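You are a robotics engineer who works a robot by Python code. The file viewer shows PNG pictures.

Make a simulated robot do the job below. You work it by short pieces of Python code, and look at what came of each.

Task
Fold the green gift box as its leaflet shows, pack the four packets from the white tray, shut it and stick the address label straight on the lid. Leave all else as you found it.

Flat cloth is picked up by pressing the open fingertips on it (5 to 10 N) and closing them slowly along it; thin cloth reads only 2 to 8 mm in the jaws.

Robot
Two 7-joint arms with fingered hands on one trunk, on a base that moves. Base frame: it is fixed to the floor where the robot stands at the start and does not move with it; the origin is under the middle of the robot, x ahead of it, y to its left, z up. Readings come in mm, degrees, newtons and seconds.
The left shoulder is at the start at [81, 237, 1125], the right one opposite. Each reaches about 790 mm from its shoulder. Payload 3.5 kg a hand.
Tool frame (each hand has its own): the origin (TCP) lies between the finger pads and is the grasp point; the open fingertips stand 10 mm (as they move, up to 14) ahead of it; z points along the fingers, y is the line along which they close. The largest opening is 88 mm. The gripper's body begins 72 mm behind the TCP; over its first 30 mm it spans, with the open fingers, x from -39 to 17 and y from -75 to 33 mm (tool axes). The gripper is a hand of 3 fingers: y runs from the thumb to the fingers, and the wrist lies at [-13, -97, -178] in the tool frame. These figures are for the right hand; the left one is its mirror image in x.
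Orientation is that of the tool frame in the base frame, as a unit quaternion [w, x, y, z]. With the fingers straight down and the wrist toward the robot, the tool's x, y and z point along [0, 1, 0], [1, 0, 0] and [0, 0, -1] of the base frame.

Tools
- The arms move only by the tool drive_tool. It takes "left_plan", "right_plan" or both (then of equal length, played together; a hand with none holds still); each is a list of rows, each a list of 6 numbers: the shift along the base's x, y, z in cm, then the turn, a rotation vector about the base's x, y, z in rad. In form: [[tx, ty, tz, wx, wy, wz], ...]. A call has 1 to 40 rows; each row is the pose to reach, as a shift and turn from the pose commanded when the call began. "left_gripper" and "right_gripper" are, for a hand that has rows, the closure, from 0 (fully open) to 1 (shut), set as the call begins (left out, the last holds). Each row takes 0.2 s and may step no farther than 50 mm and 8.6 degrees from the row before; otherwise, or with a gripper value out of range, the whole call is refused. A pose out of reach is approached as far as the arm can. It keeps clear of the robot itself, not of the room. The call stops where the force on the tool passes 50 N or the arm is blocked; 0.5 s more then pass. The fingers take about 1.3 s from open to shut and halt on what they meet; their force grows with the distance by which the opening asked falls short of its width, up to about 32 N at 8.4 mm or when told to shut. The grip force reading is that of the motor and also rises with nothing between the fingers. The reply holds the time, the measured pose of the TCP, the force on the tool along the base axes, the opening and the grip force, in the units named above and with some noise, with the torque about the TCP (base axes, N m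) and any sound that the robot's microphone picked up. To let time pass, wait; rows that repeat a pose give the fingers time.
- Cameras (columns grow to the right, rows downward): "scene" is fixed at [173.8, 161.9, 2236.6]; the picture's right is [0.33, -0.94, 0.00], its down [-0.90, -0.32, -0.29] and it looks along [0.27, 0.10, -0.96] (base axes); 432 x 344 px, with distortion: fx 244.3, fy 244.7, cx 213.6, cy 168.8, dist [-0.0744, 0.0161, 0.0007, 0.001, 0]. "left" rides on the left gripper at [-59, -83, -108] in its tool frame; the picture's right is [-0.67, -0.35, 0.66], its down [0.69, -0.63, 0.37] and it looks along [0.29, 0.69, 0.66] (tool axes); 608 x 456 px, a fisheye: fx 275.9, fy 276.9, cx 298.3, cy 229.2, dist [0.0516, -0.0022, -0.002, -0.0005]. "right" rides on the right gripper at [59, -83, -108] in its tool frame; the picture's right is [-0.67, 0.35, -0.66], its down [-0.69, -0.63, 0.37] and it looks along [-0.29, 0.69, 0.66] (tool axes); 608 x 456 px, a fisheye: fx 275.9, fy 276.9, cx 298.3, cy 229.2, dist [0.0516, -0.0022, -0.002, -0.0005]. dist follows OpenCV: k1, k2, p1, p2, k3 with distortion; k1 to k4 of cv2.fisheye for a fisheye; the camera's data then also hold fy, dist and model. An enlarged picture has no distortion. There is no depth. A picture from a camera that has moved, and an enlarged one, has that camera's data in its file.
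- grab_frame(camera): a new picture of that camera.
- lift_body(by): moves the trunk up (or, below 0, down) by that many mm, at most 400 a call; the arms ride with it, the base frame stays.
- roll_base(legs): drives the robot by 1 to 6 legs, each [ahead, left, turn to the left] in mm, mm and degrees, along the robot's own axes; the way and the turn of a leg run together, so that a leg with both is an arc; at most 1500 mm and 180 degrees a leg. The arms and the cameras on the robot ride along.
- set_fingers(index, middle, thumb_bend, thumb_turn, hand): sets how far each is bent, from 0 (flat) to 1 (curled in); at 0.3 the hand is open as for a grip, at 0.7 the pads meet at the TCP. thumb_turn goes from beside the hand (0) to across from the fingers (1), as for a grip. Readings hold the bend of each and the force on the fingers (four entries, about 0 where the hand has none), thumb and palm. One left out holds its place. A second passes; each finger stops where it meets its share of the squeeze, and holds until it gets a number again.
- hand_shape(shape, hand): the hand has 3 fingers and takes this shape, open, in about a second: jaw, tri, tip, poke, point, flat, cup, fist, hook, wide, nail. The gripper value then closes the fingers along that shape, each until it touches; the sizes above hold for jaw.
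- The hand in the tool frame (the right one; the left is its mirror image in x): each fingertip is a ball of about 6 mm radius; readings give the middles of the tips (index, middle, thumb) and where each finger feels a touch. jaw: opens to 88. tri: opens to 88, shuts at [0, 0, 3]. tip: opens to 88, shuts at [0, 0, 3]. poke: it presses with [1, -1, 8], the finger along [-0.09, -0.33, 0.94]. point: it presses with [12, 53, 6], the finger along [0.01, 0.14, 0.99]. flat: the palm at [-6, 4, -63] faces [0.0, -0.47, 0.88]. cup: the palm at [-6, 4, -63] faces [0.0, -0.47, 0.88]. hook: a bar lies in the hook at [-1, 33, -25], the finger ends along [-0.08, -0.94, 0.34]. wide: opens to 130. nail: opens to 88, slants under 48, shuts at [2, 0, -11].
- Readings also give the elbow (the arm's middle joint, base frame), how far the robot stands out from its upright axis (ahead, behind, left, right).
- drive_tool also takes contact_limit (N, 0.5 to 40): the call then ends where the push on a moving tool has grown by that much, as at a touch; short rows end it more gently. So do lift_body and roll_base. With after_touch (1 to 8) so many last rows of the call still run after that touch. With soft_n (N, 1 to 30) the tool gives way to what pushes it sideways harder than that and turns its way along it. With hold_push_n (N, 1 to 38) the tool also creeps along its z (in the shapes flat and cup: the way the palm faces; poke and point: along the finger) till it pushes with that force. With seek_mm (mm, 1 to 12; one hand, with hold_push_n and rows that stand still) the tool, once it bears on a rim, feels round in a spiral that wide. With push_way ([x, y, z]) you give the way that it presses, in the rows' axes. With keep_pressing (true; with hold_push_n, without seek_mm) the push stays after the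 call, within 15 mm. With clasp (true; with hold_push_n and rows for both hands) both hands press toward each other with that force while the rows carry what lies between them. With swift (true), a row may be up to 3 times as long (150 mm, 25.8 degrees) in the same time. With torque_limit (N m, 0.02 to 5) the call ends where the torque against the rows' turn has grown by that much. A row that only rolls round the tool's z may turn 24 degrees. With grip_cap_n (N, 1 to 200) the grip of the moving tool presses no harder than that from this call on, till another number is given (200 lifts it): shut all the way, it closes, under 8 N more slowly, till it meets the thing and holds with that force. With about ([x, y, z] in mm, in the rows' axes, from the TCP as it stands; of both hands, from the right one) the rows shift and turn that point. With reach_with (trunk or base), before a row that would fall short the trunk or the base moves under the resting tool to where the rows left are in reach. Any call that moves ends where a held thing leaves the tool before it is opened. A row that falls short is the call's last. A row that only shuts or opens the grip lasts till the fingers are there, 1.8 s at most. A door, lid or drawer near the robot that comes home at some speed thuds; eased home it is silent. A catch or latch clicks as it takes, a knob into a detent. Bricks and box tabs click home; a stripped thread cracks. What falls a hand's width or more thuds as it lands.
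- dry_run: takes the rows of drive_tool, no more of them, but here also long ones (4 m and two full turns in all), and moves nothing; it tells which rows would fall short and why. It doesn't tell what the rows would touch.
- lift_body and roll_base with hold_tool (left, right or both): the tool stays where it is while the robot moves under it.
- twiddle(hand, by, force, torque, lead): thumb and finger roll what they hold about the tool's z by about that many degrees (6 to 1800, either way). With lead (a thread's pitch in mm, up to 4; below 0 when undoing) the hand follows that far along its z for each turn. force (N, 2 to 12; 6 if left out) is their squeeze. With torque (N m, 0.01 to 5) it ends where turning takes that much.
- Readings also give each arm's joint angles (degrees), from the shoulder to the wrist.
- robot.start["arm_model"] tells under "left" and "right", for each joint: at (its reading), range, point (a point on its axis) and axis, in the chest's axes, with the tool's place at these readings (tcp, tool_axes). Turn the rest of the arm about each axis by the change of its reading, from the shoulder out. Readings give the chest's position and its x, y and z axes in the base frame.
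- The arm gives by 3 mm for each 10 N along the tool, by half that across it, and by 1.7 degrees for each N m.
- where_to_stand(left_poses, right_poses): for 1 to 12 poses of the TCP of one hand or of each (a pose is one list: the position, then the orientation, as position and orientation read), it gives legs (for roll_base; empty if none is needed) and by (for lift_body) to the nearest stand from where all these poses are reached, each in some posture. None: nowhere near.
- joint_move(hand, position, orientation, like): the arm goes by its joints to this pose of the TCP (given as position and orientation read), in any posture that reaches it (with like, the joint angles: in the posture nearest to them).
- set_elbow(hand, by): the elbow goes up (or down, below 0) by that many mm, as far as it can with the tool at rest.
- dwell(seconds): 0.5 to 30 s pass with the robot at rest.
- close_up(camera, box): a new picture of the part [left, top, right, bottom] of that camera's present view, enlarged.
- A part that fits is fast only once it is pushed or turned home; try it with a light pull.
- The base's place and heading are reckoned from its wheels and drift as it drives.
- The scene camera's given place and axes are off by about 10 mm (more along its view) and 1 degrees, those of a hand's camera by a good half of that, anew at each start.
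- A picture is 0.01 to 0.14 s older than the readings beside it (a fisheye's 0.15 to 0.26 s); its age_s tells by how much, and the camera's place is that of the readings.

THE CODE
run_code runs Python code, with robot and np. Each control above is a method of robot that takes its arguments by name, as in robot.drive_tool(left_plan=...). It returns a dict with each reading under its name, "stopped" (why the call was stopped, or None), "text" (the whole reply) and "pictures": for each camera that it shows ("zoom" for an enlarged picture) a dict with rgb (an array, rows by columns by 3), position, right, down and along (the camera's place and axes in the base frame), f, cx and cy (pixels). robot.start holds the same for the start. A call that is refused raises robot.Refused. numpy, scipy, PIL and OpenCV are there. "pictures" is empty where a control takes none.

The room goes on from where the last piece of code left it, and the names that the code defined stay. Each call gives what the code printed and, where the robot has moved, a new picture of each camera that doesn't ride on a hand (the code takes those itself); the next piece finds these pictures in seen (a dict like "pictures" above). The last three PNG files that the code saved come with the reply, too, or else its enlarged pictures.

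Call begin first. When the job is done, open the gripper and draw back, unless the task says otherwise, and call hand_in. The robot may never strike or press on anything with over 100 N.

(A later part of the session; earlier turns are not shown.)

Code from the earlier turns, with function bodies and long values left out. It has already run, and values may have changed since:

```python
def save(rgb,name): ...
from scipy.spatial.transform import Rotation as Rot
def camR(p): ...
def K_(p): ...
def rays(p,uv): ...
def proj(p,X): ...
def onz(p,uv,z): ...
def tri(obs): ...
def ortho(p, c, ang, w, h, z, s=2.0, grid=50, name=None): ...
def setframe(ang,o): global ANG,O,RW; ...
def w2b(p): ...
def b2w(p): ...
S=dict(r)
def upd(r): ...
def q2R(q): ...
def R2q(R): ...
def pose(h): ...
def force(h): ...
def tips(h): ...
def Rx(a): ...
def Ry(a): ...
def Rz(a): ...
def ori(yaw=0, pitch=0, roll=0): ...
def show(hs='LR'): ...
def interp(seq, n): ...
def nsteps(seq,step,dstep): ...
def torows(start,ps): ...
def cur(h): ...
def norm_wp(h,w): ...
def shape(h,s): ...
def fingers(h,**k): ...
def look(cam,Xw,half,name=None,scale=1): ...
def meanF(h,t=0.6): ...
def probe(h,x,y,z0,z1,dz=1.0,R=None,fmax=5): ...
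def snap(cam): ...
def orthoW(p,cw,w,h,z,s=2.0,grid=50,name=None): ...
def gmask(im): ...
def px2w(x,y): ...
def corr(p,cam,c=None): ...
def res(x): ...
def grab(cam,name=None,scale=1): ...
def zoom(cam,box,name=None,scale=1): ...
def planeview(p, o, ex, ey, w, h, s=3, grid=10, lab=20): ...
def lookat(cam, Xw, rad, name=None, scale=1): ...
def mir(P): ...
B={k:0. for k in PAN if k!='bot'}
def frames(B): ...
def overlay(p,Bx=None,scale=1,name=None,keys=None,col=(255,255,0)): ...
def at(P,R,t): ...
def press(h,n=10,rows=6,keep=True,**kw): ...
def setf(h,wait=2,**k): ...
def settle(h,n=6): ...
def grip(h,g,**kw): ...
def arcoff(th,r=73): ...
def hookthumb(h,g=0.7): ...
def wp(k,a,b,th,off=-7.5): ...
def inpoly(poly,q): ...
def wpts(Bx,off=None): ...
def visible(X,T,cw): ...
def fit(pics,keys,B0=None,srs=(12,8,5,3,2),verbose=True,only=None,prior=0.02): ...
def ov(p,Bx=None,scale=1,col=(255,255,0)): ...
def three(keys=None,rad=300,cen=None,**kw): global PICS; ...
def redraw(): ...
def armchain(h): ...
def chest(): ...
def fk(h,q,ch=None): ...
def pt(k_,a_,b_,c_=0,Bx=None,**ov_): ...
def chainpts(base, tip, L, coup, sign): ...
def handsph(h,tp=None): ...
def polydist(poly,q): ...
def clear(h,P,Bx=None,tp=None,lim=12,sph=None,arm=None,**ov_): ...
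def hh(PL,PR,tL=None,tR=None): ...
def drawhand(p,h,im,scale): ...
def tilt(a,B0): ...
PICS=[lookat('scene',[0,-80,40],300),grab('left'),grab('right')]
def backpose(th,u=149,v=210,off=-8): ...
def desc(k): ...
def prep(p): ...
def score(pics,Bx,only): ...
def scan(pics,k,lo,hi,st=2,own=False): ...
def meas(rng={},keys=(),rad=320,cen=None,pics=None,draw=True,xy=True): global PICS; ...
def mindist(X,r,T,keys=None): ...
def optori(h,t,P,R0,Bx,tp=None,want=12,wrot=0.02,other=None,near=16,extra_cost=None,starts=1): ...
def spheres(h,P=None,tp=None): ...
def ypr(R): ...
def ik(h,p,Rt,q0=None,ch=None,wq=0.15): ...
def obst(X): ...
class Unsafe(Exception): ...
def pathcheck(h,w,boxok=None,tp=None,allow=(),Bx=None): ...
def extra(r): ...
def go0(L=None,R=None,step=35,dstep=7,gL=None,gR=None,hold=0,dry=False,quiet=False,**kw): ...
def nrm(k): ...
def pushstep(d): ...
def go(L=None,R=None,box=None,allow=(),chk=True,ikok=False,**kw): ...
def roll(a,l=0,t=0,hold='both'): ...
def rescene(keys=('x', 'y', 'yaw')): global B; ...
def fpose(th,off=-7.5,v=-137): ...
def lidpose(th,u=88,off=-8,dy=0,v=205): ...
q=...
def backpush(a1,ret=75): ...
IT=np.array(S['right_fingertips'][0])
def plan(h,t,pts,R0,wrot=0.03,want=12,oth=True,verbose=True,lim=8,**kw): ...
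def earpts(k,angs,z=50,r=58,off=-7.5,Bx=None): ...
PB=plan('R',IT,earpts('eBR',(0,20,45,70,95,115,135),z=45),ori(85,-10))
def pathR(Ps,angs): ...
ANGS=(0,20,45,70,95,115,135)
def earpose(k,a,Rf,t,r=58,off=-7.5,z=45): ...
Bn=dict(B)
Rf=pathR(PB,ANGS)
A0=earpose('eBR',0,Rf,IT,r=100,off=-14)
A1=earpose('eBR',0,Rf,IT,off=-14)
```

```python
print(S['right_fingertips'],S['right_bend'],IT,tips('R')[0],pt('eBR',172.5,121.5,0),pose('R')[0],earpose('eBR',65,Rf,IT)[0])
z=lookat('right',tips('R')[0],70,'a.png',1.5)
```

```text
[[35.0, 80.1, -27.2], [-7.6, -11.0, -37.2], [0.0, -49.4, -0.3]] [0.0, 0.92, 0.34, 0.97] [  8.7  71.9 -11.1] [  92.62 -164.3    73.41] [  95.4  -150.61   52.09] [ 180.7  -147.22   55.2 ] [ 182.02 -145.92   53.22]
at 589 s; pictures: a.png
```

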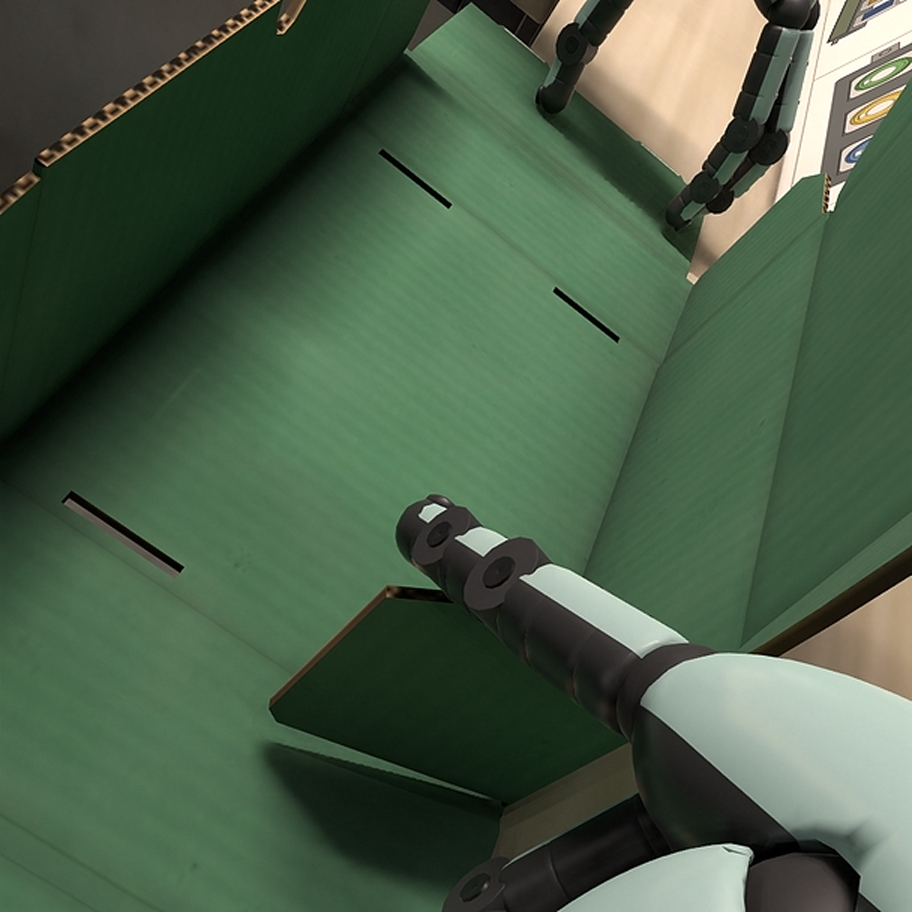

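```python
p,R=pose('R'); go(R=[(p+[15,0,20],R),(p+[70,-20,50],R)],box=['eBR'],quiet=True)
shape('R','point'); settle('R'); upd(robot.dwell(seconds=3)); settle('R')
IT=np.array(S['right_fingertips'][0])
meas({'eBR':(55,100),'b':(75,95,1)},['lid'],cen=[30,-140,50],rad=200,draw=False)
ANGS=(60,80,100,120,140)
PB=plan('R',IT,earpts('eBR',ANGS,z=42,r=55),ori(70,25))
PF=plan('R',IT,earpts('eFR',(0,20,45,70,95,115,140),z=42,r=55,Bx={**B,'eBR':95}),ori(45,20))
```

```text
R tips [[12.5, 52.5, 0.0], [-7.7, -5.7, -47.6], [15.3, 26.0, -23.4]] [0.29, 1.0, 0.99, 0.87] 0.1
R tips [[12.5, 52.5, 0.0], [-7.7, -5.7, -47.6], [15.3, 26.0, -23.4]] [0.29, 1.0, 0.99, 0.87] 0.1
 scan eBR 69.0 8.8 med 3.5
 scan b 85.0 59.1 med 40.4
{'x': -38.0, 'y': -169.7, 'yaw': -2.9, 'eBR': 71.8, 'b': 84.4, 'lid': 8.9} n 1202 med 0.6
0 [70. 25.  0.] 0 [ 22.  38. -13.  88. 116. -75. -44.] 0 {'eBR:ixT': 0, 'eBR:ix': 4}
1 [70. 25.  0.] 0 [ 21.  37. -14.  91. 113. -73. -42.] 0 {'eBR:ixT': 0, 'eBR:ix': 5}
2 [70. 25.  0.] 0 [ 22.  36. -15.  93. 110. -72. -40.] 0 {'eBR:ixT': 0, 'eBR:ix': 5}
3 [70. 25.  0.] 0 [ 23.  34. -17.  93. 107. -70. -38.] 0 {'eBR:ixT': 0, 'eBR:ix': 5}
4 [71. 30. -4.] 1 [ 23.  29. -15.  89. 108. -69. -49.] 0 {'eBR:ixT': 0, 'eBR:ix': 5}
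0 [45. 20.  0.] 0 [-13.  26.   2. 130.  79. -73. -15.] 0 {'eFR:ixT': 0, 'eFR:ix': 2}
1 [45. 20.  0.] 0 [ -9.  26.   1. 127.  79. -73. -15.] 0 {'eFR:ixT': 0, 'eFR:ix': 3}
2 [45. 20.  0.] 0 [ -5.  25.  -0. 124.  77. -74. -13.] 0 {'eFR:ixT': 0, 'eFR:ix': 4}
3 [45. 20.  0.] 0 [ -1.  23.  -3. 122.  74. -74. -11.] 0 {'eFR:ixT': 0, 'eFR:ix': 4}
4 [45. 20.  0.] 0 [  1.  20.  -5. 121.  70. -75.  -9.] 0 {'eFR:ixT': 0, 'eFR:ix': 3}
5 [45. 20.  0.] 0 [  1.  17.  -7. 122.  66. -75.  -8.] 0 {'eFR:ixT': 0, 'eFR:ix': 2}
6 [63. 22.  7.] 12 [ 10.  22.  -8. 109.  93. -83. -19.] 0 {'eFR:ixT': 0, 'eFR:ix': 3, 'eFR:thT': 7}
at 596 s; pictures: scene, 782_zoom.png
```

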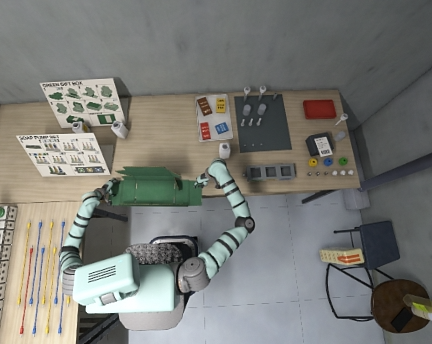

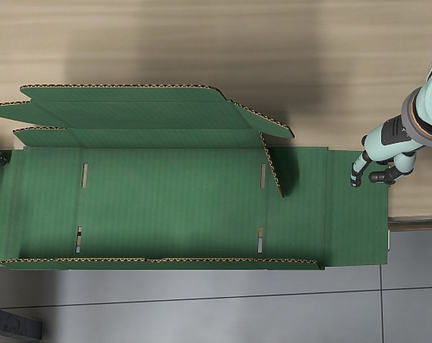

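```python
Bn=dict(B); Rf=pathR(PB,ANGS)
def earpose(k,a,Rf,t,r=55,off=-7.5,z=42): return at(earpts(k,[a],z=z,r=r,off=off,Bx=Bn)[0][0],Rf(a),t)
A0=earpose('eBR',70,Rf,IT,off=-25)
go(R=[(A0[0]+[15,0,25],A0[1]),A0],step=20,quiet=True)
go(R=[earpose('eBR',a,Rf,IT) for a in np.linspace(70,133,8)],step=7,hold=4,box=['eBR'],quiet=True); print(force('R'),S['right_finger forces'],S['right_fingertips'][0])
B['eBR']=130; meas({'eBR':(110,145)},['b'],cen=[30,-140,50],rad=200,draw=False); save(ov(PICS[2],scale=1.5),'d.png')
go(R=[earpose('eBR',a,Rf,IT) for a in (120,105,90,75,65)],step=8,box=['eBR'],quiet=True); upd(robot.dwell(seconds=1.5))
meas({'eBR':(70,115),'b':(75,95,1)},['lid'],cen=[30,-140,50],rad=200,draw=False); save(ov(PICS[0],scale=2),'a.png'); save(ov(PICS[2],scale=1.5),'b.png')
```

```text
[ 0.06 -0.89  0.2 ] [0.8, 0.0, 0.0, 0.0, 0.0, 0.0] [11.5, 53.0, 0.3]
 scan eBR 134.0 12.2 med 9.5
{'x': -38.5, 'y': -169.6, 'yaw': -2.8, 'eBR': 136.2, 'b': 84.6} n 858 med 0.6
 scan eBR 86.0 10.2 med 6.6
 scan b 78.0 81.8 med 37.1
{'x': -39.1, 'y': -169.5, 'yaw': -2.9, 'eBR': 88.7, 'b': 76.5, 'lid': 9.9} n 1214 med 0.53
at 607 s; pictures: scene, d.png, a.png, b.png
```

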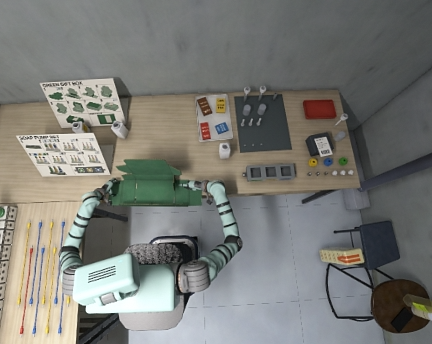

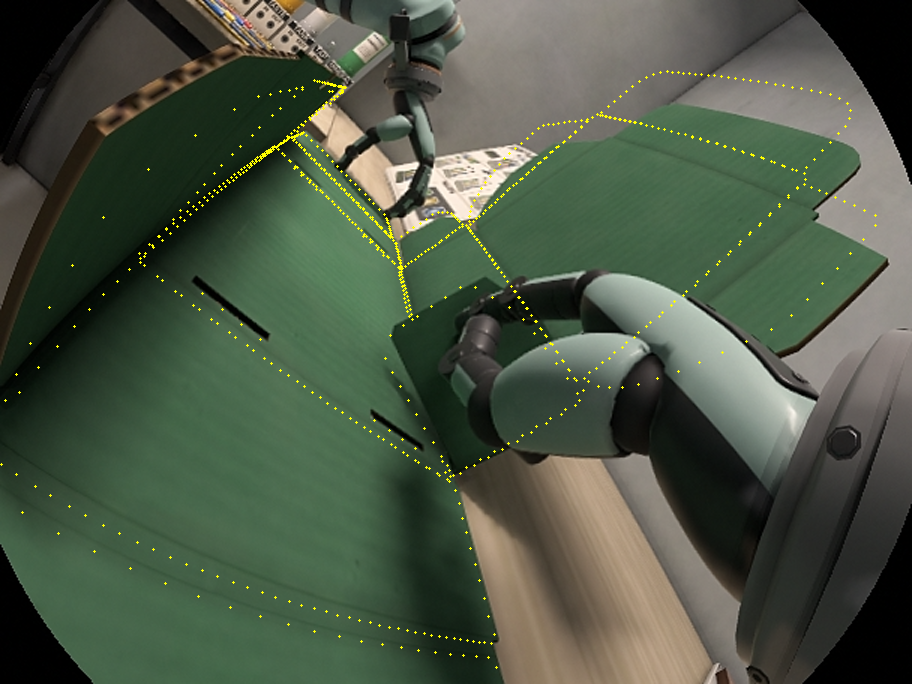

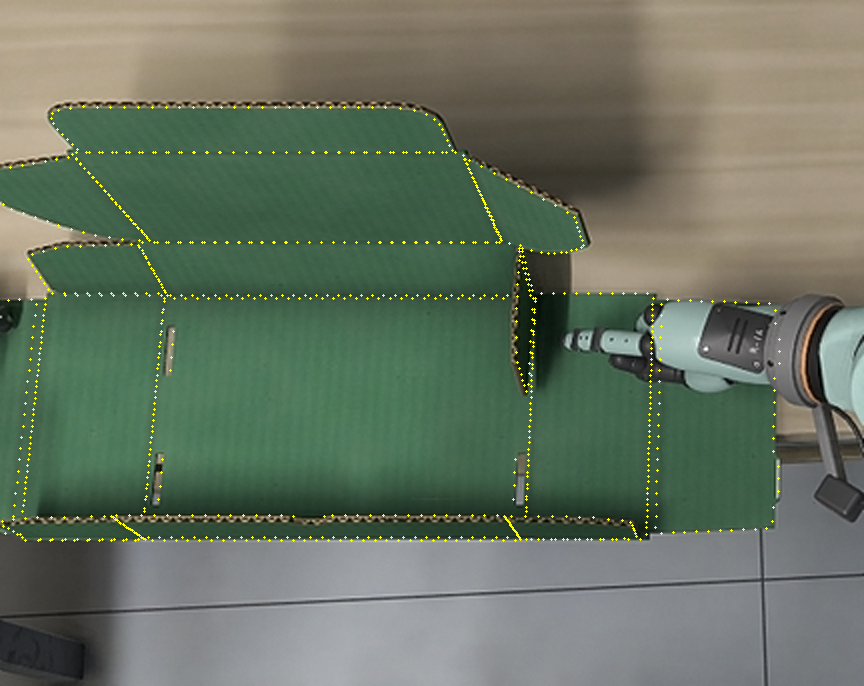

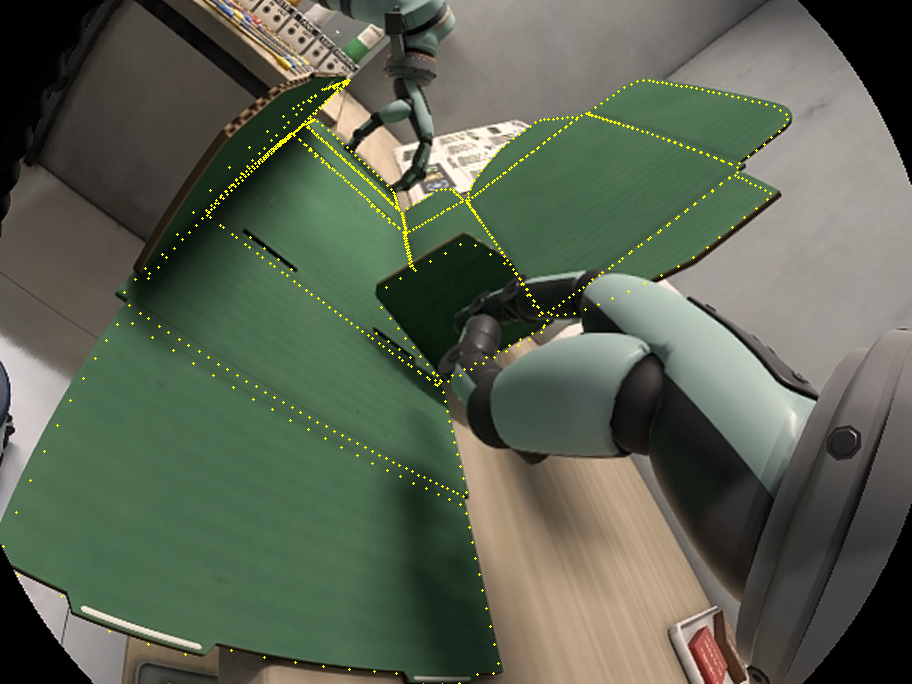

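```python
Bn=dict(B); AF=(0,20,45,70,95,115,140)
PF=plan('R',IT,earpts('eFR',AF,z=40,r=55),ori(50,12),verbose=True); Rf=pathR(PF,AF)
A0=earpose('eFR',0,Rf,IT,off=-22,z=40); p,R=pose('R')
go(R=[(p+[40,0,20],R),(p+[70,-40,90],R),(A0[0]+[30,-10,70],A0[1]),A0],step=25,quiet=True)
go(R=[earpose('eFR',a,Rf,IT,z=40) for a in np.linspace(0,135,13)],step=7,hold=4,box=['eFR'],quiet=True); print(force('R'),S['right_finger forces'],S['right_fingertips'][0])
go(R=[earpose('eFR',a,Rf,IT,z=40) for a in (120,105,90,75,65)],step=8,box=['eFR'],quiet=True); upd(robot.dwell(seconds=1.5))
p,R=pose('R'); B['eFR']=92
go(R=[(p+[20,0,20],R),([215,-175,130],ori(65,5))],box=['eFR'],quiet=True)
meas({'eFR':(70,115),'b':(68,90,1),'f':(78,100,1),'eBR':(75,105)},['lid'],cen=[30,-140,50],rad=200)
```

```text
0 [48. 17. -5.] 1 [-11.  28.   0. 132.  76. -76. -14.] 0 {'eFR:ixT': -1, 'eFR:ix': 2}
1 [48. 17. -5.] 0 [ -7.  28.  -0. 128.  76. -76. -14.] 0 {'eFR:ixT': -1, 'eFR:ix': 3}
2 [48. 17. -5.] 0 [ -3.  27.  -2. 125.  75. -77. -12.] 0 {'eFR:ixT': -1, 'eFR:ix': 3}
3 [48. 17. -5.] 0 [  1.  25.  -4. 123.  72. -77. -11.] 0 {'eFR:ixT': 0, 'eFR:ix': 3}
4 [48. 17. -5.] 0 [  3.  22.  -7. 122.  67. -78.  -8.] 0 {'eFR:ixT': 0, 'eFR:ix': 3}
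5 [49. 17. -2.] 0 [  4.  20.  -9. 121.  68. -78.  -7.] 0 {'eFR:ixT': 1, 'eFR:ix': 2}
6 [65. 19.  4.] 10 [ 12.  24.  -9. 110.  91. -84. -17.] 0 {'eFR:ixT': 1, 'eFR:ix': 3, 'eFR:thT': 7}
[ 0.84  0.19 -0.3 ] [0.8, 0.1, 0.1, 0.0, 0.0, 0.0] [11.5, 52.7, 0.5]
 scan eFR 100.0 13.4 med 9.6
 scan b 77.0 94.5 med 41.2
 scan f 89.0 62.9 med 47.0
 scan eBR 91.0 14.2 med 8.9
{'x': -40.2, 'y': -169.1, 'yaw': -2.7, 'eFR': 96.5, 'b': 76.7, 'f': 89.3, 'eBR': 87.8, 'lid': 9.4} n 1332 med 0.53
at 624 s; pictures: scene, a.png, b.png, c.png
```

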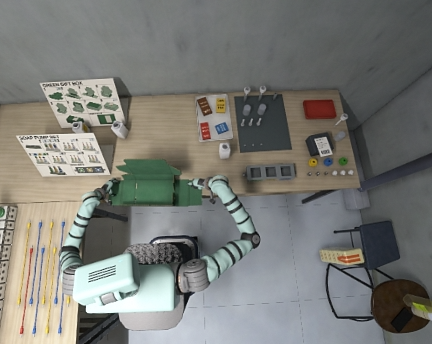

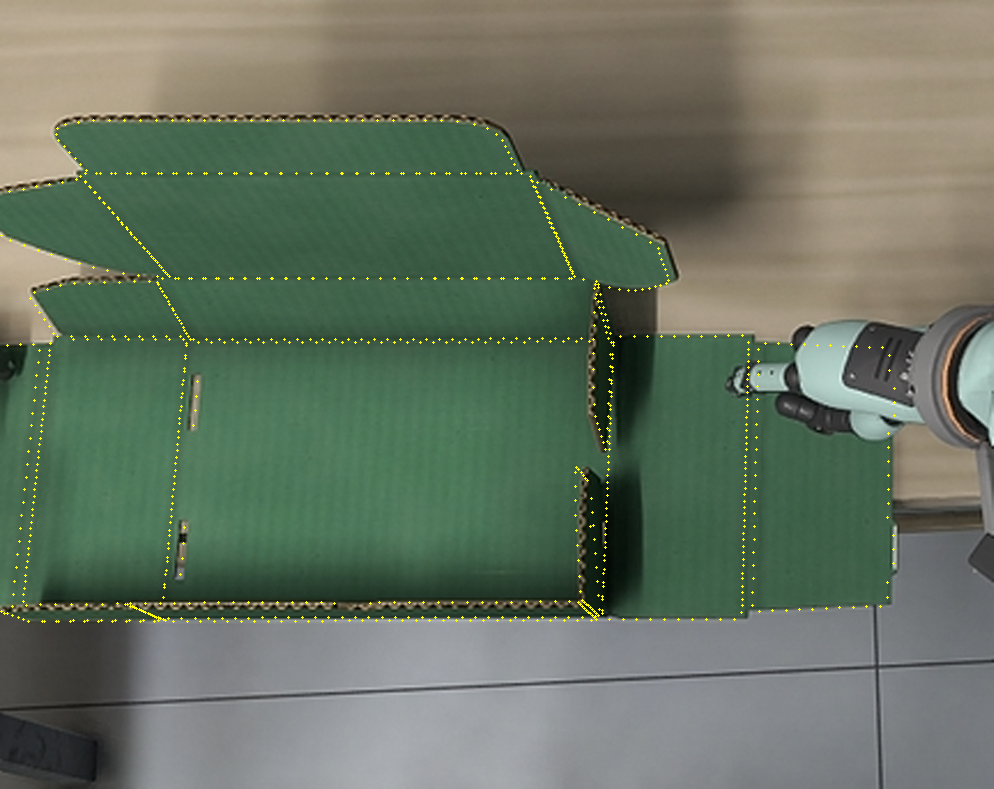

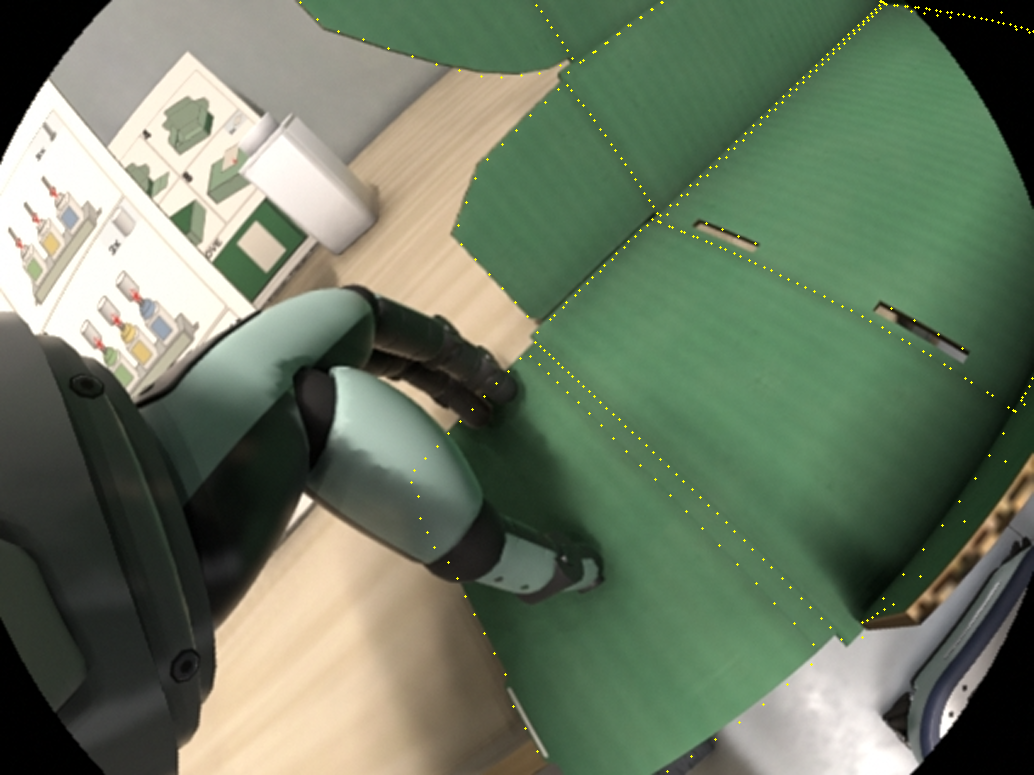

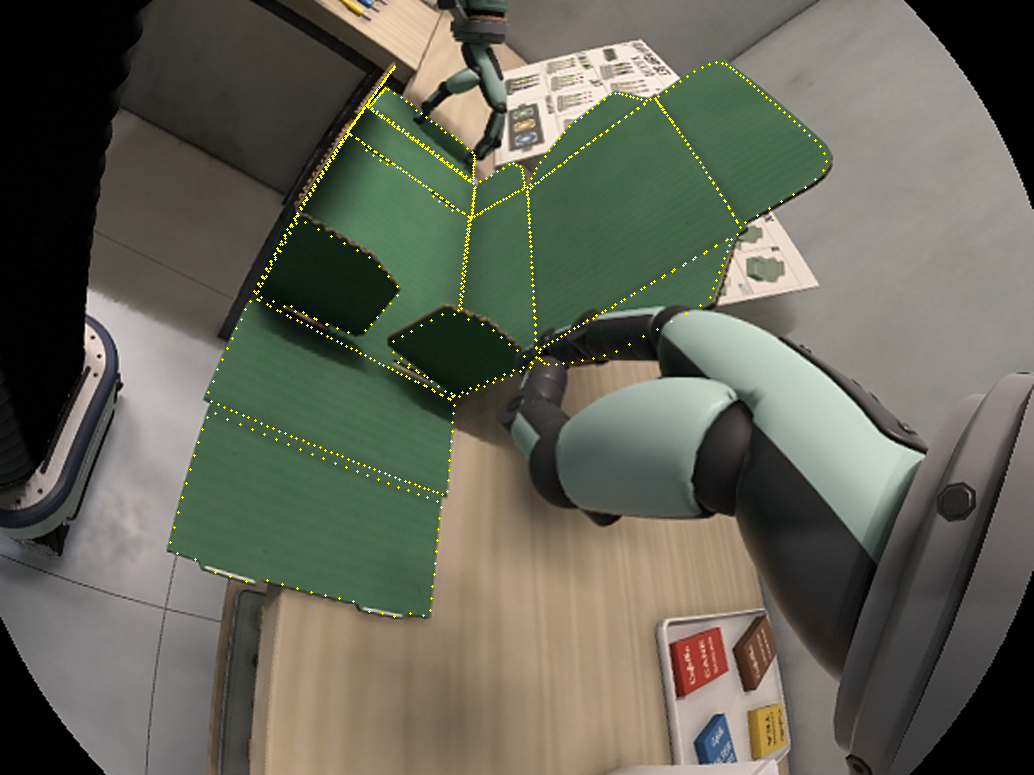

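```python
shape('R','jaw'); settle('R'); grip('R',0.3)
Rr=Ry(6)@ori(8,0,0); PRh=(pt('iR',228,22,10),Rr)
go(R=[(PRh[0]+[0,0,60],Rr),(PRh[0]+[0,0,5],Rr)],step=25,quiet=True,box=['iR']); press('R',20,8,push_way=[0,0,-1])
p,R=pose('L'); go(L=[(p+[0,0,40],R),([-290,-170,120],ori(-55,15))],box=['iL'],quiet=True)
shape('L','point'); settle('L'); upd(robot.dwell(seconds=1)); settle('L'); LT=np.array(S['left_fingertips'][0])
meas({'b':(68,90,1),'f':(78,100,1)},['lid'],cen=[-100,-140,50],rad=220,draw=False)
Bn=dict(B)
PB=plan('L',LT,earpts('eBL',AF,z=28,r=57),ori(-88,10))
```

```text
R tips [[4.8, 50.1, 2.3], [-8.6, 49.2, 2.7], [-0.4, -49.9, 1.0]] [0.3, 0.3, 0.34, 0.97] 83.4
R tips [[4.4, 36.5, 4.0], [-9.2, 36.2, 2.6], [-0.3, -37.3, 2.0]] [0.42, 0.42, 0.43, 0.99] 60.8
R p [ 190.9 -159.2   13.8] y [-0.14  0.99  0.01] z [-0.1  -0.   -0.99] F [ 1.8 -1.7 18.8] w 57.1 gf 4.1 ff [0.0, 8.7, 0.0, 0.1, 10.9, 0.0] el [ 404. -477.  154.] q [ 22  47 -27 113  56 -79  60]
L tips [[-11.7, 52.1, -0.3], [7.8, -5.9, -48.6], [-15.4, 26.3, -22.9]] [0.29, 1.0, 0.98, 0.87] 0.0
L tips [[-11.7, 52.1, -0.3], [7.8, -5.9, -48.6], [-15.4, 26.3, -22.9]] [0.29, 1.0, 0.98, 0.87] 0.0
 scan b 77.0 94.6 med 40.6
 scan f 90.0 62.4 med 46.4
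{'x': -38.4, 'y': -168.7, 'yaw': -2.8, 'b': 77.0, 'f': 89.4, 'lid': 9.2} n 1371 med 0.46
0 [-57.   3. -29.] 30 [  46.   33.  -16.   52.  119. -101.  -13.] 0 {'eBL:ixT': 0, 'eBL:ix': 3, 'eBL:thT': 5}
1 [-59.   5. -30.] 0 [  42.   35.  -16.   60.  121. -102.  -10.] 0 {'eBL:ixT': 0, 'eBL:ix': 5, 'eBL:thT': 8}
2 [-59.   5. -30.] 0 [  37.   36.  -16.   70.  120. -100.   -6.] 0 {'eBL:ixT': 0, 'eBL:ix': 6}
3 [-59.   5. -30.] 0 [ 35.  36. -17.  77. 119. -98.  -2.] 0 {'eBL:ixT': 0, 'eBL:ix': 5}
4 [-59.   5. -30.] 0 [ 34.  35. -18.  81. 116. -96.   1.] 0 {'eBL:ixT': 0, 'eBL:ix': 4}
5 [-59.   5. -30.] 0 [ 35.  33. -19.  81. 114. -94.   2.] 0 {'eBL:ixT': 0, 'eBL:ix': 2}
6 [-58.  11. -28.] 2 [ 32.  29. -17.  83. 107. -86.  -2.] 0 {'eBL:ixT': 0, 'eBL:ix': 1}
at 640 s; pictures: scene, 827_zoom.png
```

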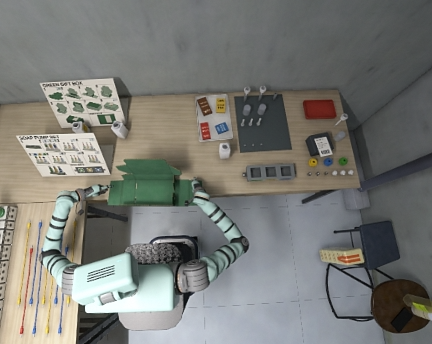

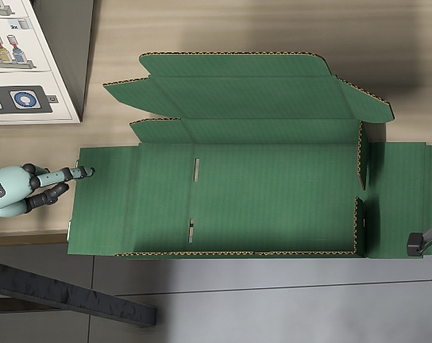

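```python
Rf=pathR(PB,AF)
ep=lambda a,**k: earpose('eBL',a,Rf,LT,**{**dict(r=57,z=28),**k})
A0=ep(0,r=100,off=5); A1=ep(0,r=88,off=-13); A2=ep(0,off=-13)
W=[(A0[0]+[-5,-20,35],A0[1]),A0,A1,A2]
print(pathcheck('L',W))
go(L=W,step=20,quiet=True)
go(L=[ep(a) for a in np.linspace(0,136,13)],step=7,hold=4,box=['eBL'],quiet=True); print(force('L'),S['left_finger forces'],S['left_fingertips'][0])
go(L=[ep(a) for a in (120,105,90,75,65)],step=8,box=['eBL'],quiet=True); upd(robot.dwell(seconds=1.5))
B['eBL']=90
meas({'eBL':(65,115),'b':(60,90,1)},['lid'],cen=[-100,-140,50],rad=220)
```

```text
({}, np.float64(0.0019171296817478067), {'eBL:ixT': 6, 'leaf:palm': 14, 'eBL:ix': 9, 'eBL:thT': 4})
[-0.95 -0.47  1.3 ] [1.7, 0.0, 0.1, 0.1, 0.1, 0.2] [-12.5, 52.1, 0.2]
 scan eBL 97.0 14.4 med 8.7
 scan b 77.0 93.1 med 45.2
{'x': -38.6, 'y': -170.2, 'yaw': -2.4, 'eBL': 96.8, 'b': 75.7, 'lid': 9.3} n 1211 med 0.5
at 653 s; pictures: scene, a.png, b.png, c.png
```

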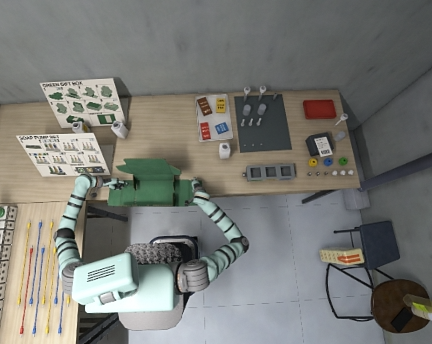

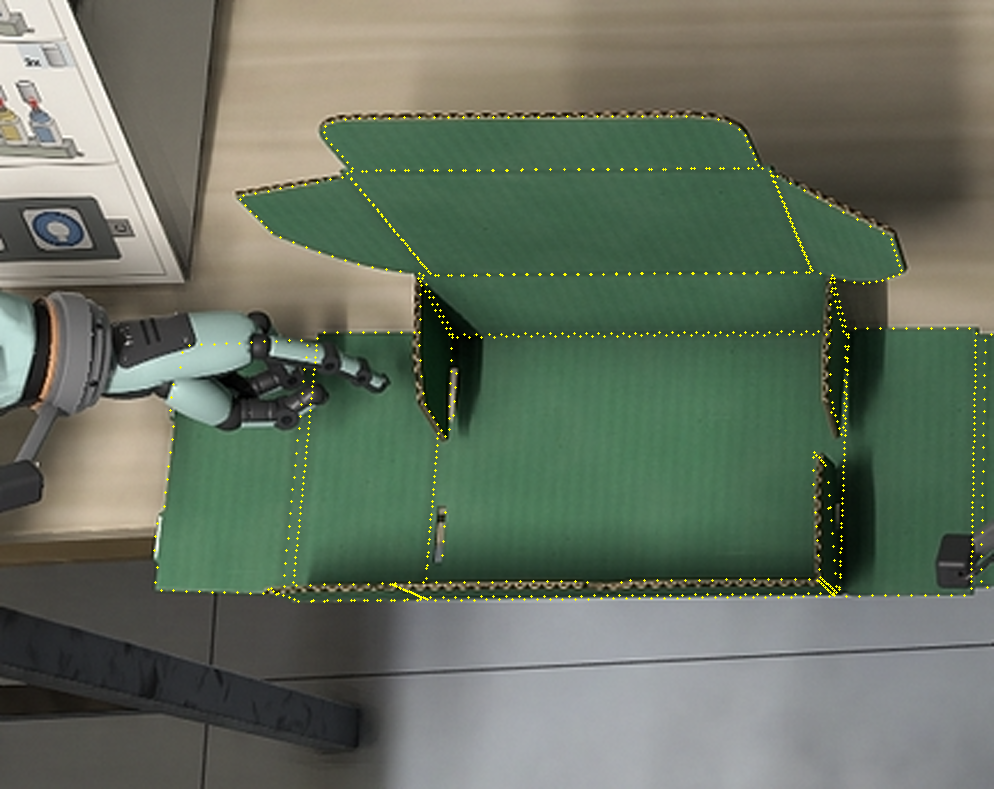

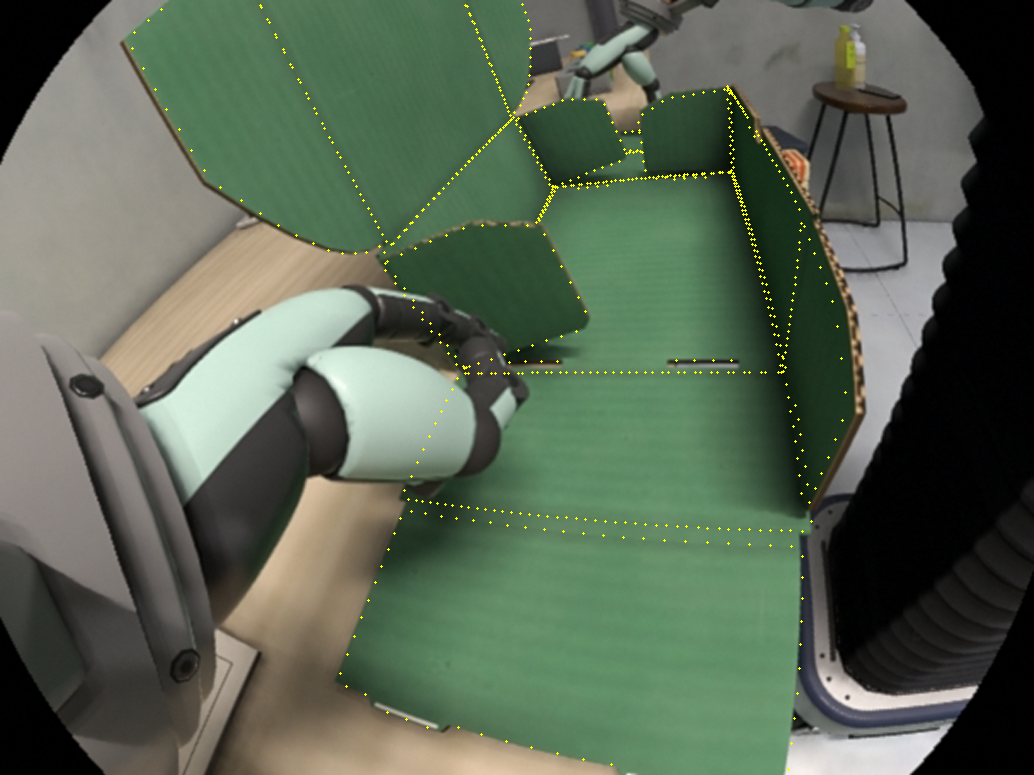

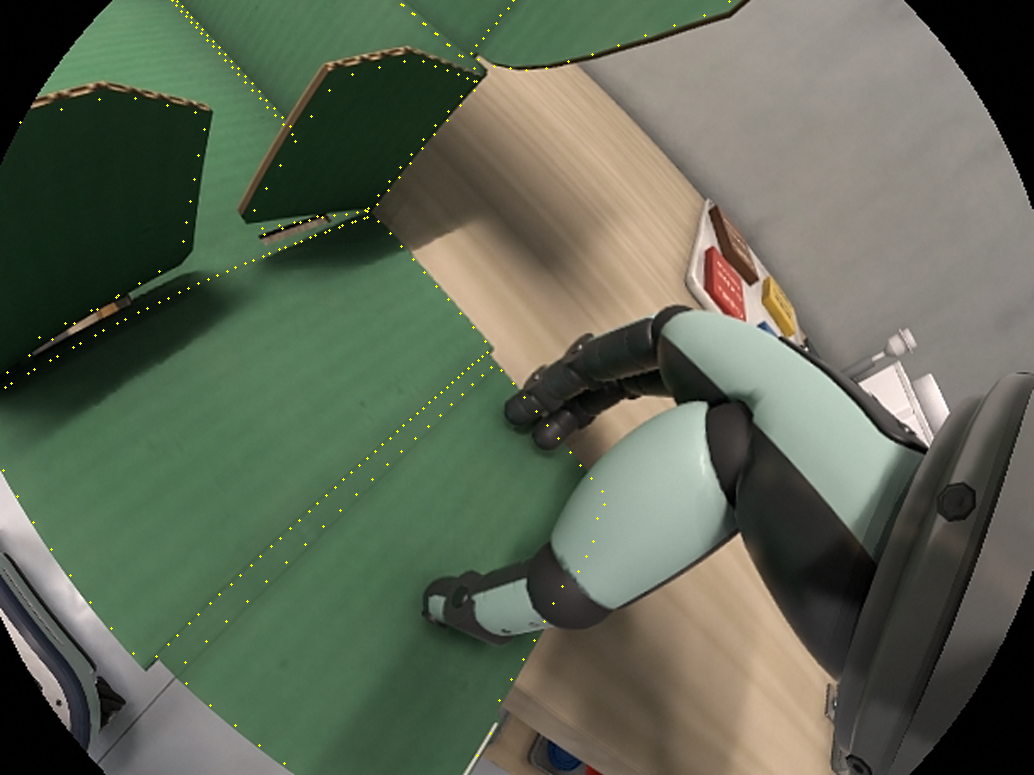

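```python
Bn=dict(B)
PF=plan('L',LT,earpts('eFL',AF,z=33,r=55),ori(-50,12)); Rf=pathR(PF,AF)
ep=lambda a,**k: earpose('eFL',a,Rf,LT,**{**dict(r=55,z=33),**k})
A0=ep(0,off=-22); p,R=pose('L')
go(L=[(p+[-30,0,20],R),(p+[-50,-40,100],R),(A0[0]+[-30,-10,80],A0[1]),A0],step=25,quiet=True)
go(L=[ep(a) for a in np.linspace(0,133,13)],step=7,hold=4,box=['eFL'],quiet=True); print(force('L'),S['left_finger forces'],S['left_fingertips'][0])
go(L=[ep(a) for a in (120,105,90,75,65)],step=8,box=['eFL'],quiet=True); upd(robot.dwell(seconds=1.5))
p,R=pose('L'); B['eFL']=92
go(L=[(p+[-20,0,20],R),([-280,-185,130],ori(-65,5))],box=['eFL'],quiet=True)
meas({'eFL':(70,115),'b':(68,90,1),'f':(75,100,1),'eBL':(80,110)},['lid','eFR','eBR'],cen=[-50,-140,50],rad=220)
```

```text
0 [-48.  18.   6.] 1 [-11.  28.   1. 129.  76. -71. -19.] 0 {'eFL:ixT': 0, 'eFL:ix': 1}
1 [-48.  18.   6.] 0 [ -8.  28.   0. 126.  76. -72. -18.] 0 {'eFL:ixT': 0, 'eFL:ix': 2}
2 [-48.  18.   6.] 0 [ -3.  27.  -2. 123.  74. -73. -17.] 0 {'eFL:ixT': 0, 'eFL:ix': 3}
3 [-48.  18.   6.] 0 [  0.  25.  -4. 122.  71. -74. -14.] 0 {'eFL:ixT': 0, 'eFL:ix': 3}
4 [-48.  18.   6.] 0 [  2.  22.  -7. 121.  67. -75. -12.] 0 {'eFL:ixT': 1, 'eFL:ix': 2}
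5 [-50.  20.   1.] 1 [  3.  21.  -8. 119.  71. -74. -13.] 0 {'eFL:ixT': 1, 'eFL:ix': 2}
6 [-69.  20.  -6.] 13 [ 13.  26. -10. 106.  98. -84. -22.] 0 {'eFL:ixT': 0, 'eFL:ix': 4, 'eFL:thT': 7}
Traceback (most recent call last):
  File "code77", line 7, in <module>
    go(L=[ep(a) for a in np.linspace(0,133,13)],step=7,hold=4,box=['eFL'],quiet=True); print(force('L'),S['left_finger forces'],S['left_fingertips'][0])
    ~~^^^^^^^^^^^^^^^^^^^^^^^^^^^^^^^^^^^^^^^^^^^^^^^^^^^^^^^^^^^^^^^^^^^^^^^^^^^^^^^
  File "code60", line 8, in go
    if bad: raise Unsafe(f'{h} {bad}')
            ^^^^^^^^^^^^^^^^^^^^^^^^^^
Unsafe: L {'table2:upper': 11}
at 657 s; pictures: scene
```

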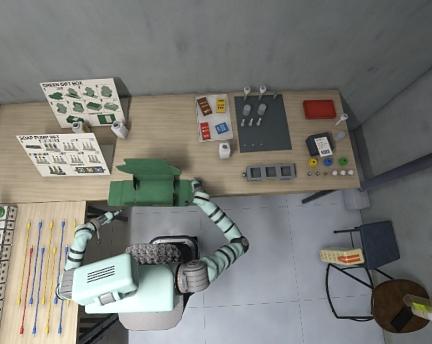

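```python
show('L'); r=upd(robot.set_elbow(hand='left',by=70)); extra(r); show('L')
go(L=[ep(a) for a in np.linspace(0,133,13)],step=7,hold=4,box=['eFL']); print(force('L'),S['left_finger forces'],S['left_fingertips'][0])
go(L=[ep(a) for a in (120,105,90,75,65)],step=8,box=['eFL'],quiet=True); upd(robot.dwell(seconds=1.5))
p,R=pose('L'); B['eFL']=92
go(L=[(p+[-20,0,20],R),([-280,-185,130],ori(-65,5))],box=['eFL'])
meas({'eFL':(70,115),'b':(68,90,1),'f':(75,100,1),'eBL':(80,110)},['lid','eFR','eBR'],cen=[-50,-140,50],rad=220)
```

```text
L p [-255.4 -286.4   19.8] y [0.73 0.61 0.31] z [ 0.16  0.28 -0.95] F [-0.3 -0.7  0.3] w 80.8 gf 0.1 ff [0.1, 0.0, 0.1, 0.1, 0.0, 0.1] el [-457. -652.  112.] q [-15  36  -3 132  73 -62 -17]
L p [-255.8 -286.3   19.6] y [0.73 0.61 0.3 ] z [ 0.16  0.28 -0.95] F [-1.1  0.3  0.1] w 80.8 gf 0.1 ff [0.1, 0.0, 0.0, 0.0, 0.0, 0.1] el [-527. -620.  179.] q [-11  56 -15 132  62 -42  -5]
L p [-169.1 -212.1   16.9] y [0.83 0.44 0.35] z [ 0.34  0.1  -0.94] F [-0.7  1.  -0.2] w 80.8 gf 0.1 ff [0.9, 0.0, 0.0, 0.1, 0.0, 0.0] el [-493. -485.  158.] q [ 19  50 -32 111  93 -48 -20]
[-0.65  1.03 -0.2 ] [0.9, 0.0, 0.0, 0.1, 0.0, 0.0] [-11.5, 53.1, -1.1]
L p [-278.9 -184.1  132.7] y [0.9  0.42 0.09] z [ 0.08  0.04 -1.  ] F [ 0.5 -0.4 -0.4] w 0.0 gf 0.1 ff [0.1, 0.0, 0.1, 0.0, 0.0, 0.1] el [-548. -456.  278.] q [ 33  72 -27 113 115 -68 -11]
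 scan eFL 96.0 11.7 med 6.9
 scan b 76.0 101.4 med 50.9
 scan f 90.0 52.6 med 35.4
 scan eBL 98.0 11.9 med 9.1
{'x': -38.3, 'y': -168.7, 'yaw': -3.0, 'eFL': 96.5, 'b': 76.2, 'f': 88.9, 'eBL': 96.3, 'lid': 8.5, 'eFR': 92.9, 'eBR': 90.0} n 1325 med 0.61
at 671 s; pictures: scene, a.png, b.png, c.png
```

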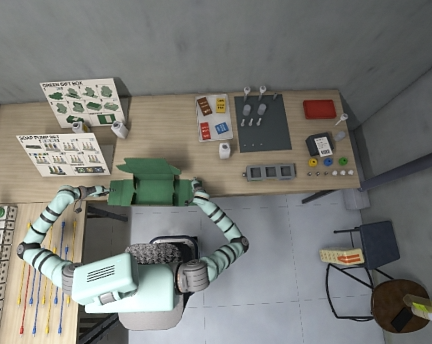

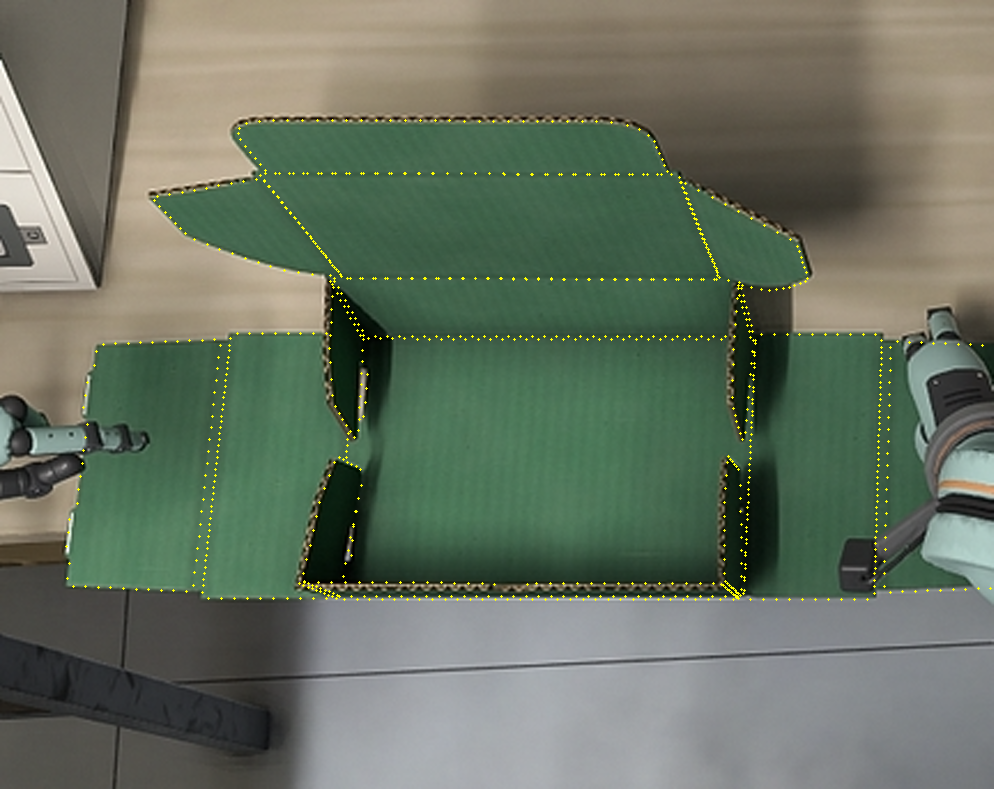

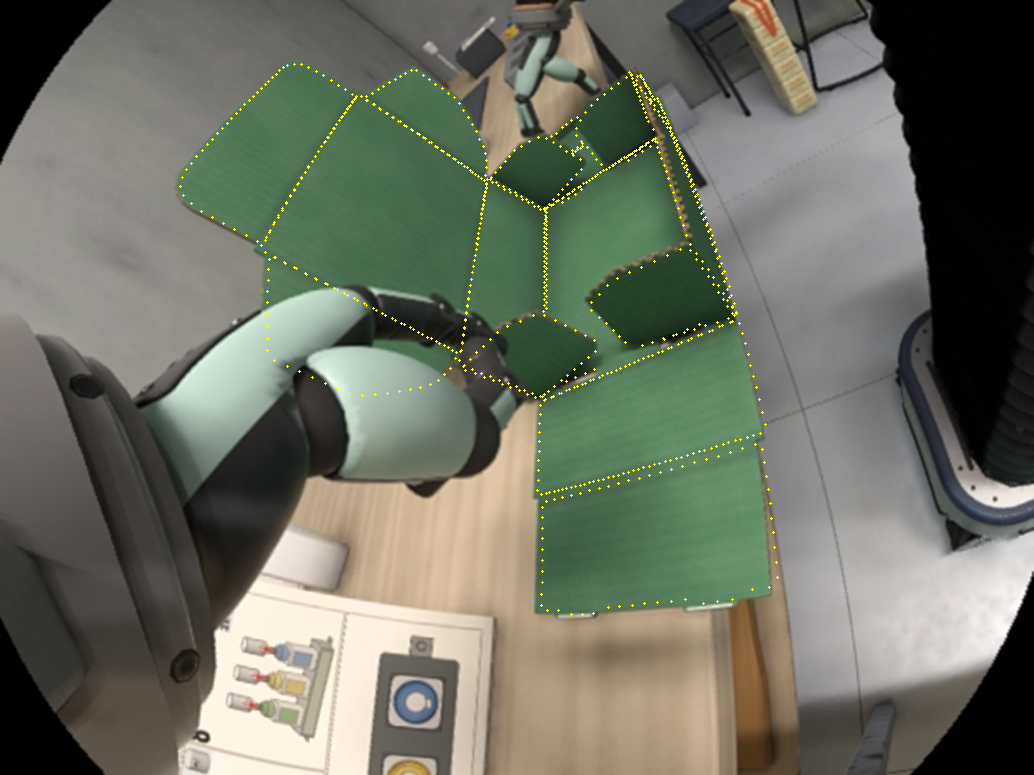

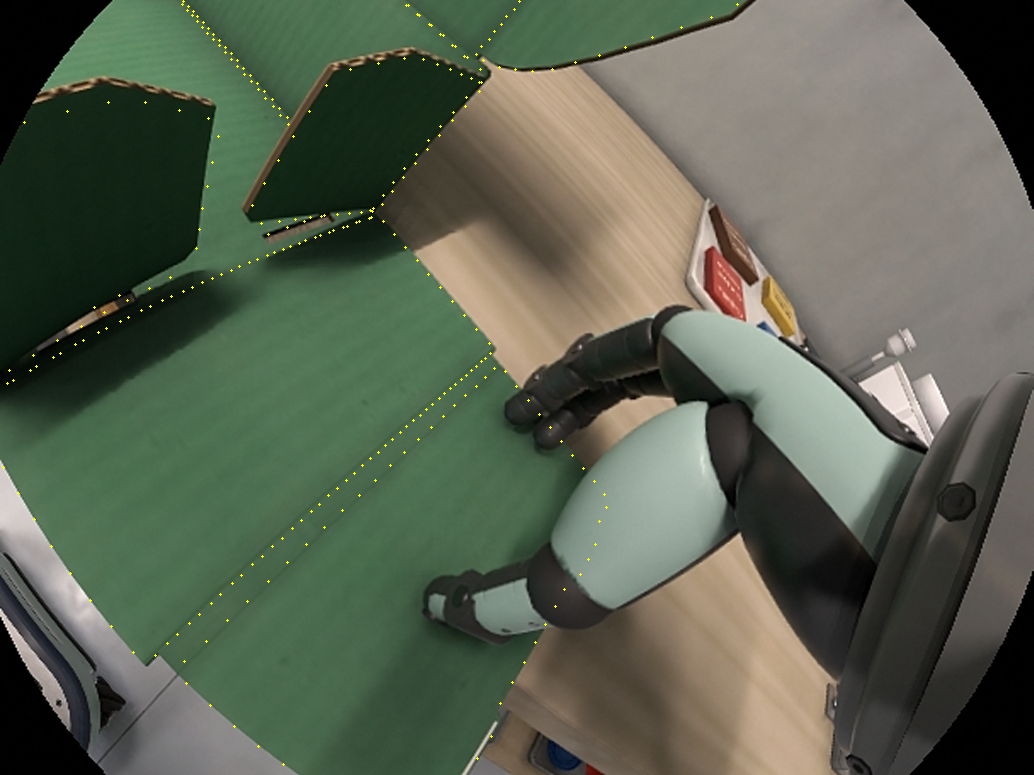

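```python
p,R=pose('R'); go(R=[(p+[0,0,110],R)],box=['iR'],gR=0.6,quiet=True)
Rr=ori(80+B['yaw'],0); PRh=(pt('bot',55,14,10),Rr)
go(R=[(PRh[0]+[30,0,115],Rr),(PRh[0]+[0,0,95],Rr),(PRh[0]+[0,0,5],Rr)],step=25,quiet=True,box=['bot']); press('R',20,8)
print(clear('R',pose('R'),lim=20))
THL=hookthumb('L')
meas({},['b','f','lid'],cen=[-100,-140,50],rad=220,draw=False); Bn=dict(B)
def sidecfg(sd,s,ph,Bx=None): return {**(Bn if Bx is None else Bx),'s'+sd:s,'t'+sd:ph/2,'i'+sd:ph/2}
def hookpose(sd,s,ph,t,r=257,v=-57,off=-7.5,pitch=25,yaw=78):
    sx=1 if sd=='R' else -1
    return at(pt('i'+sd,sx*r,v,off,Bx=sidecfg(sd,s,ph)),ori(sx*yaw+Bn['yaw'],pitch),t)
SEQ=[(-3,0,-57),(15,5,-57),(35,8,-45),(60,10,-30),(80,10,-20),(90,15,-20),(90,40,-20),(90,65,-20),(90,85,-20)]
q=None
for s,ph,v in SEQ:
    P=hookpose('L',s,ph,THL,v=v); q,e,er,J=ik('L',*P,q); print(s,ph,round(e),hh(P,pose('R'))[0],J[3].round(0),clear('L',P,Bx=sidecfg('L',s,ph),arm=J,lim=14))
```

```text
> stopped in row 3 (right hand): the held thing left the tool; the commanded pose is now the measured one
Traceback (most recent call last):
  File "code79", line 2, in <module>
    p,R=pose('R'); go(R=[(p+[0,0,110],R)],box=['iR'],gR=0.6,quiet=True)
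                   ~~^^^^^^^^^^^^^^^^^^^^^^^^^^^^^^^^^^^^^^^^^^^^^^^^^^
  File "code60", line 10, in go
    r=_go0(L=L,R=R,**kw)
  File "code55", line 36, in go0
    if r['stopped'] and 'contact_limit' not in kw: raise Unsafe('stopped: '+r['stopped'])
                                                   ^^^^^^^^^^^^^^^^^^^^^^^^^^^^^^^^^^^^^^
Unsafe: stopped: stopped in row 3 (right hand): the held thing left the tool; the commanded pose is now the measured one
at 672 s; pictures: scene
```

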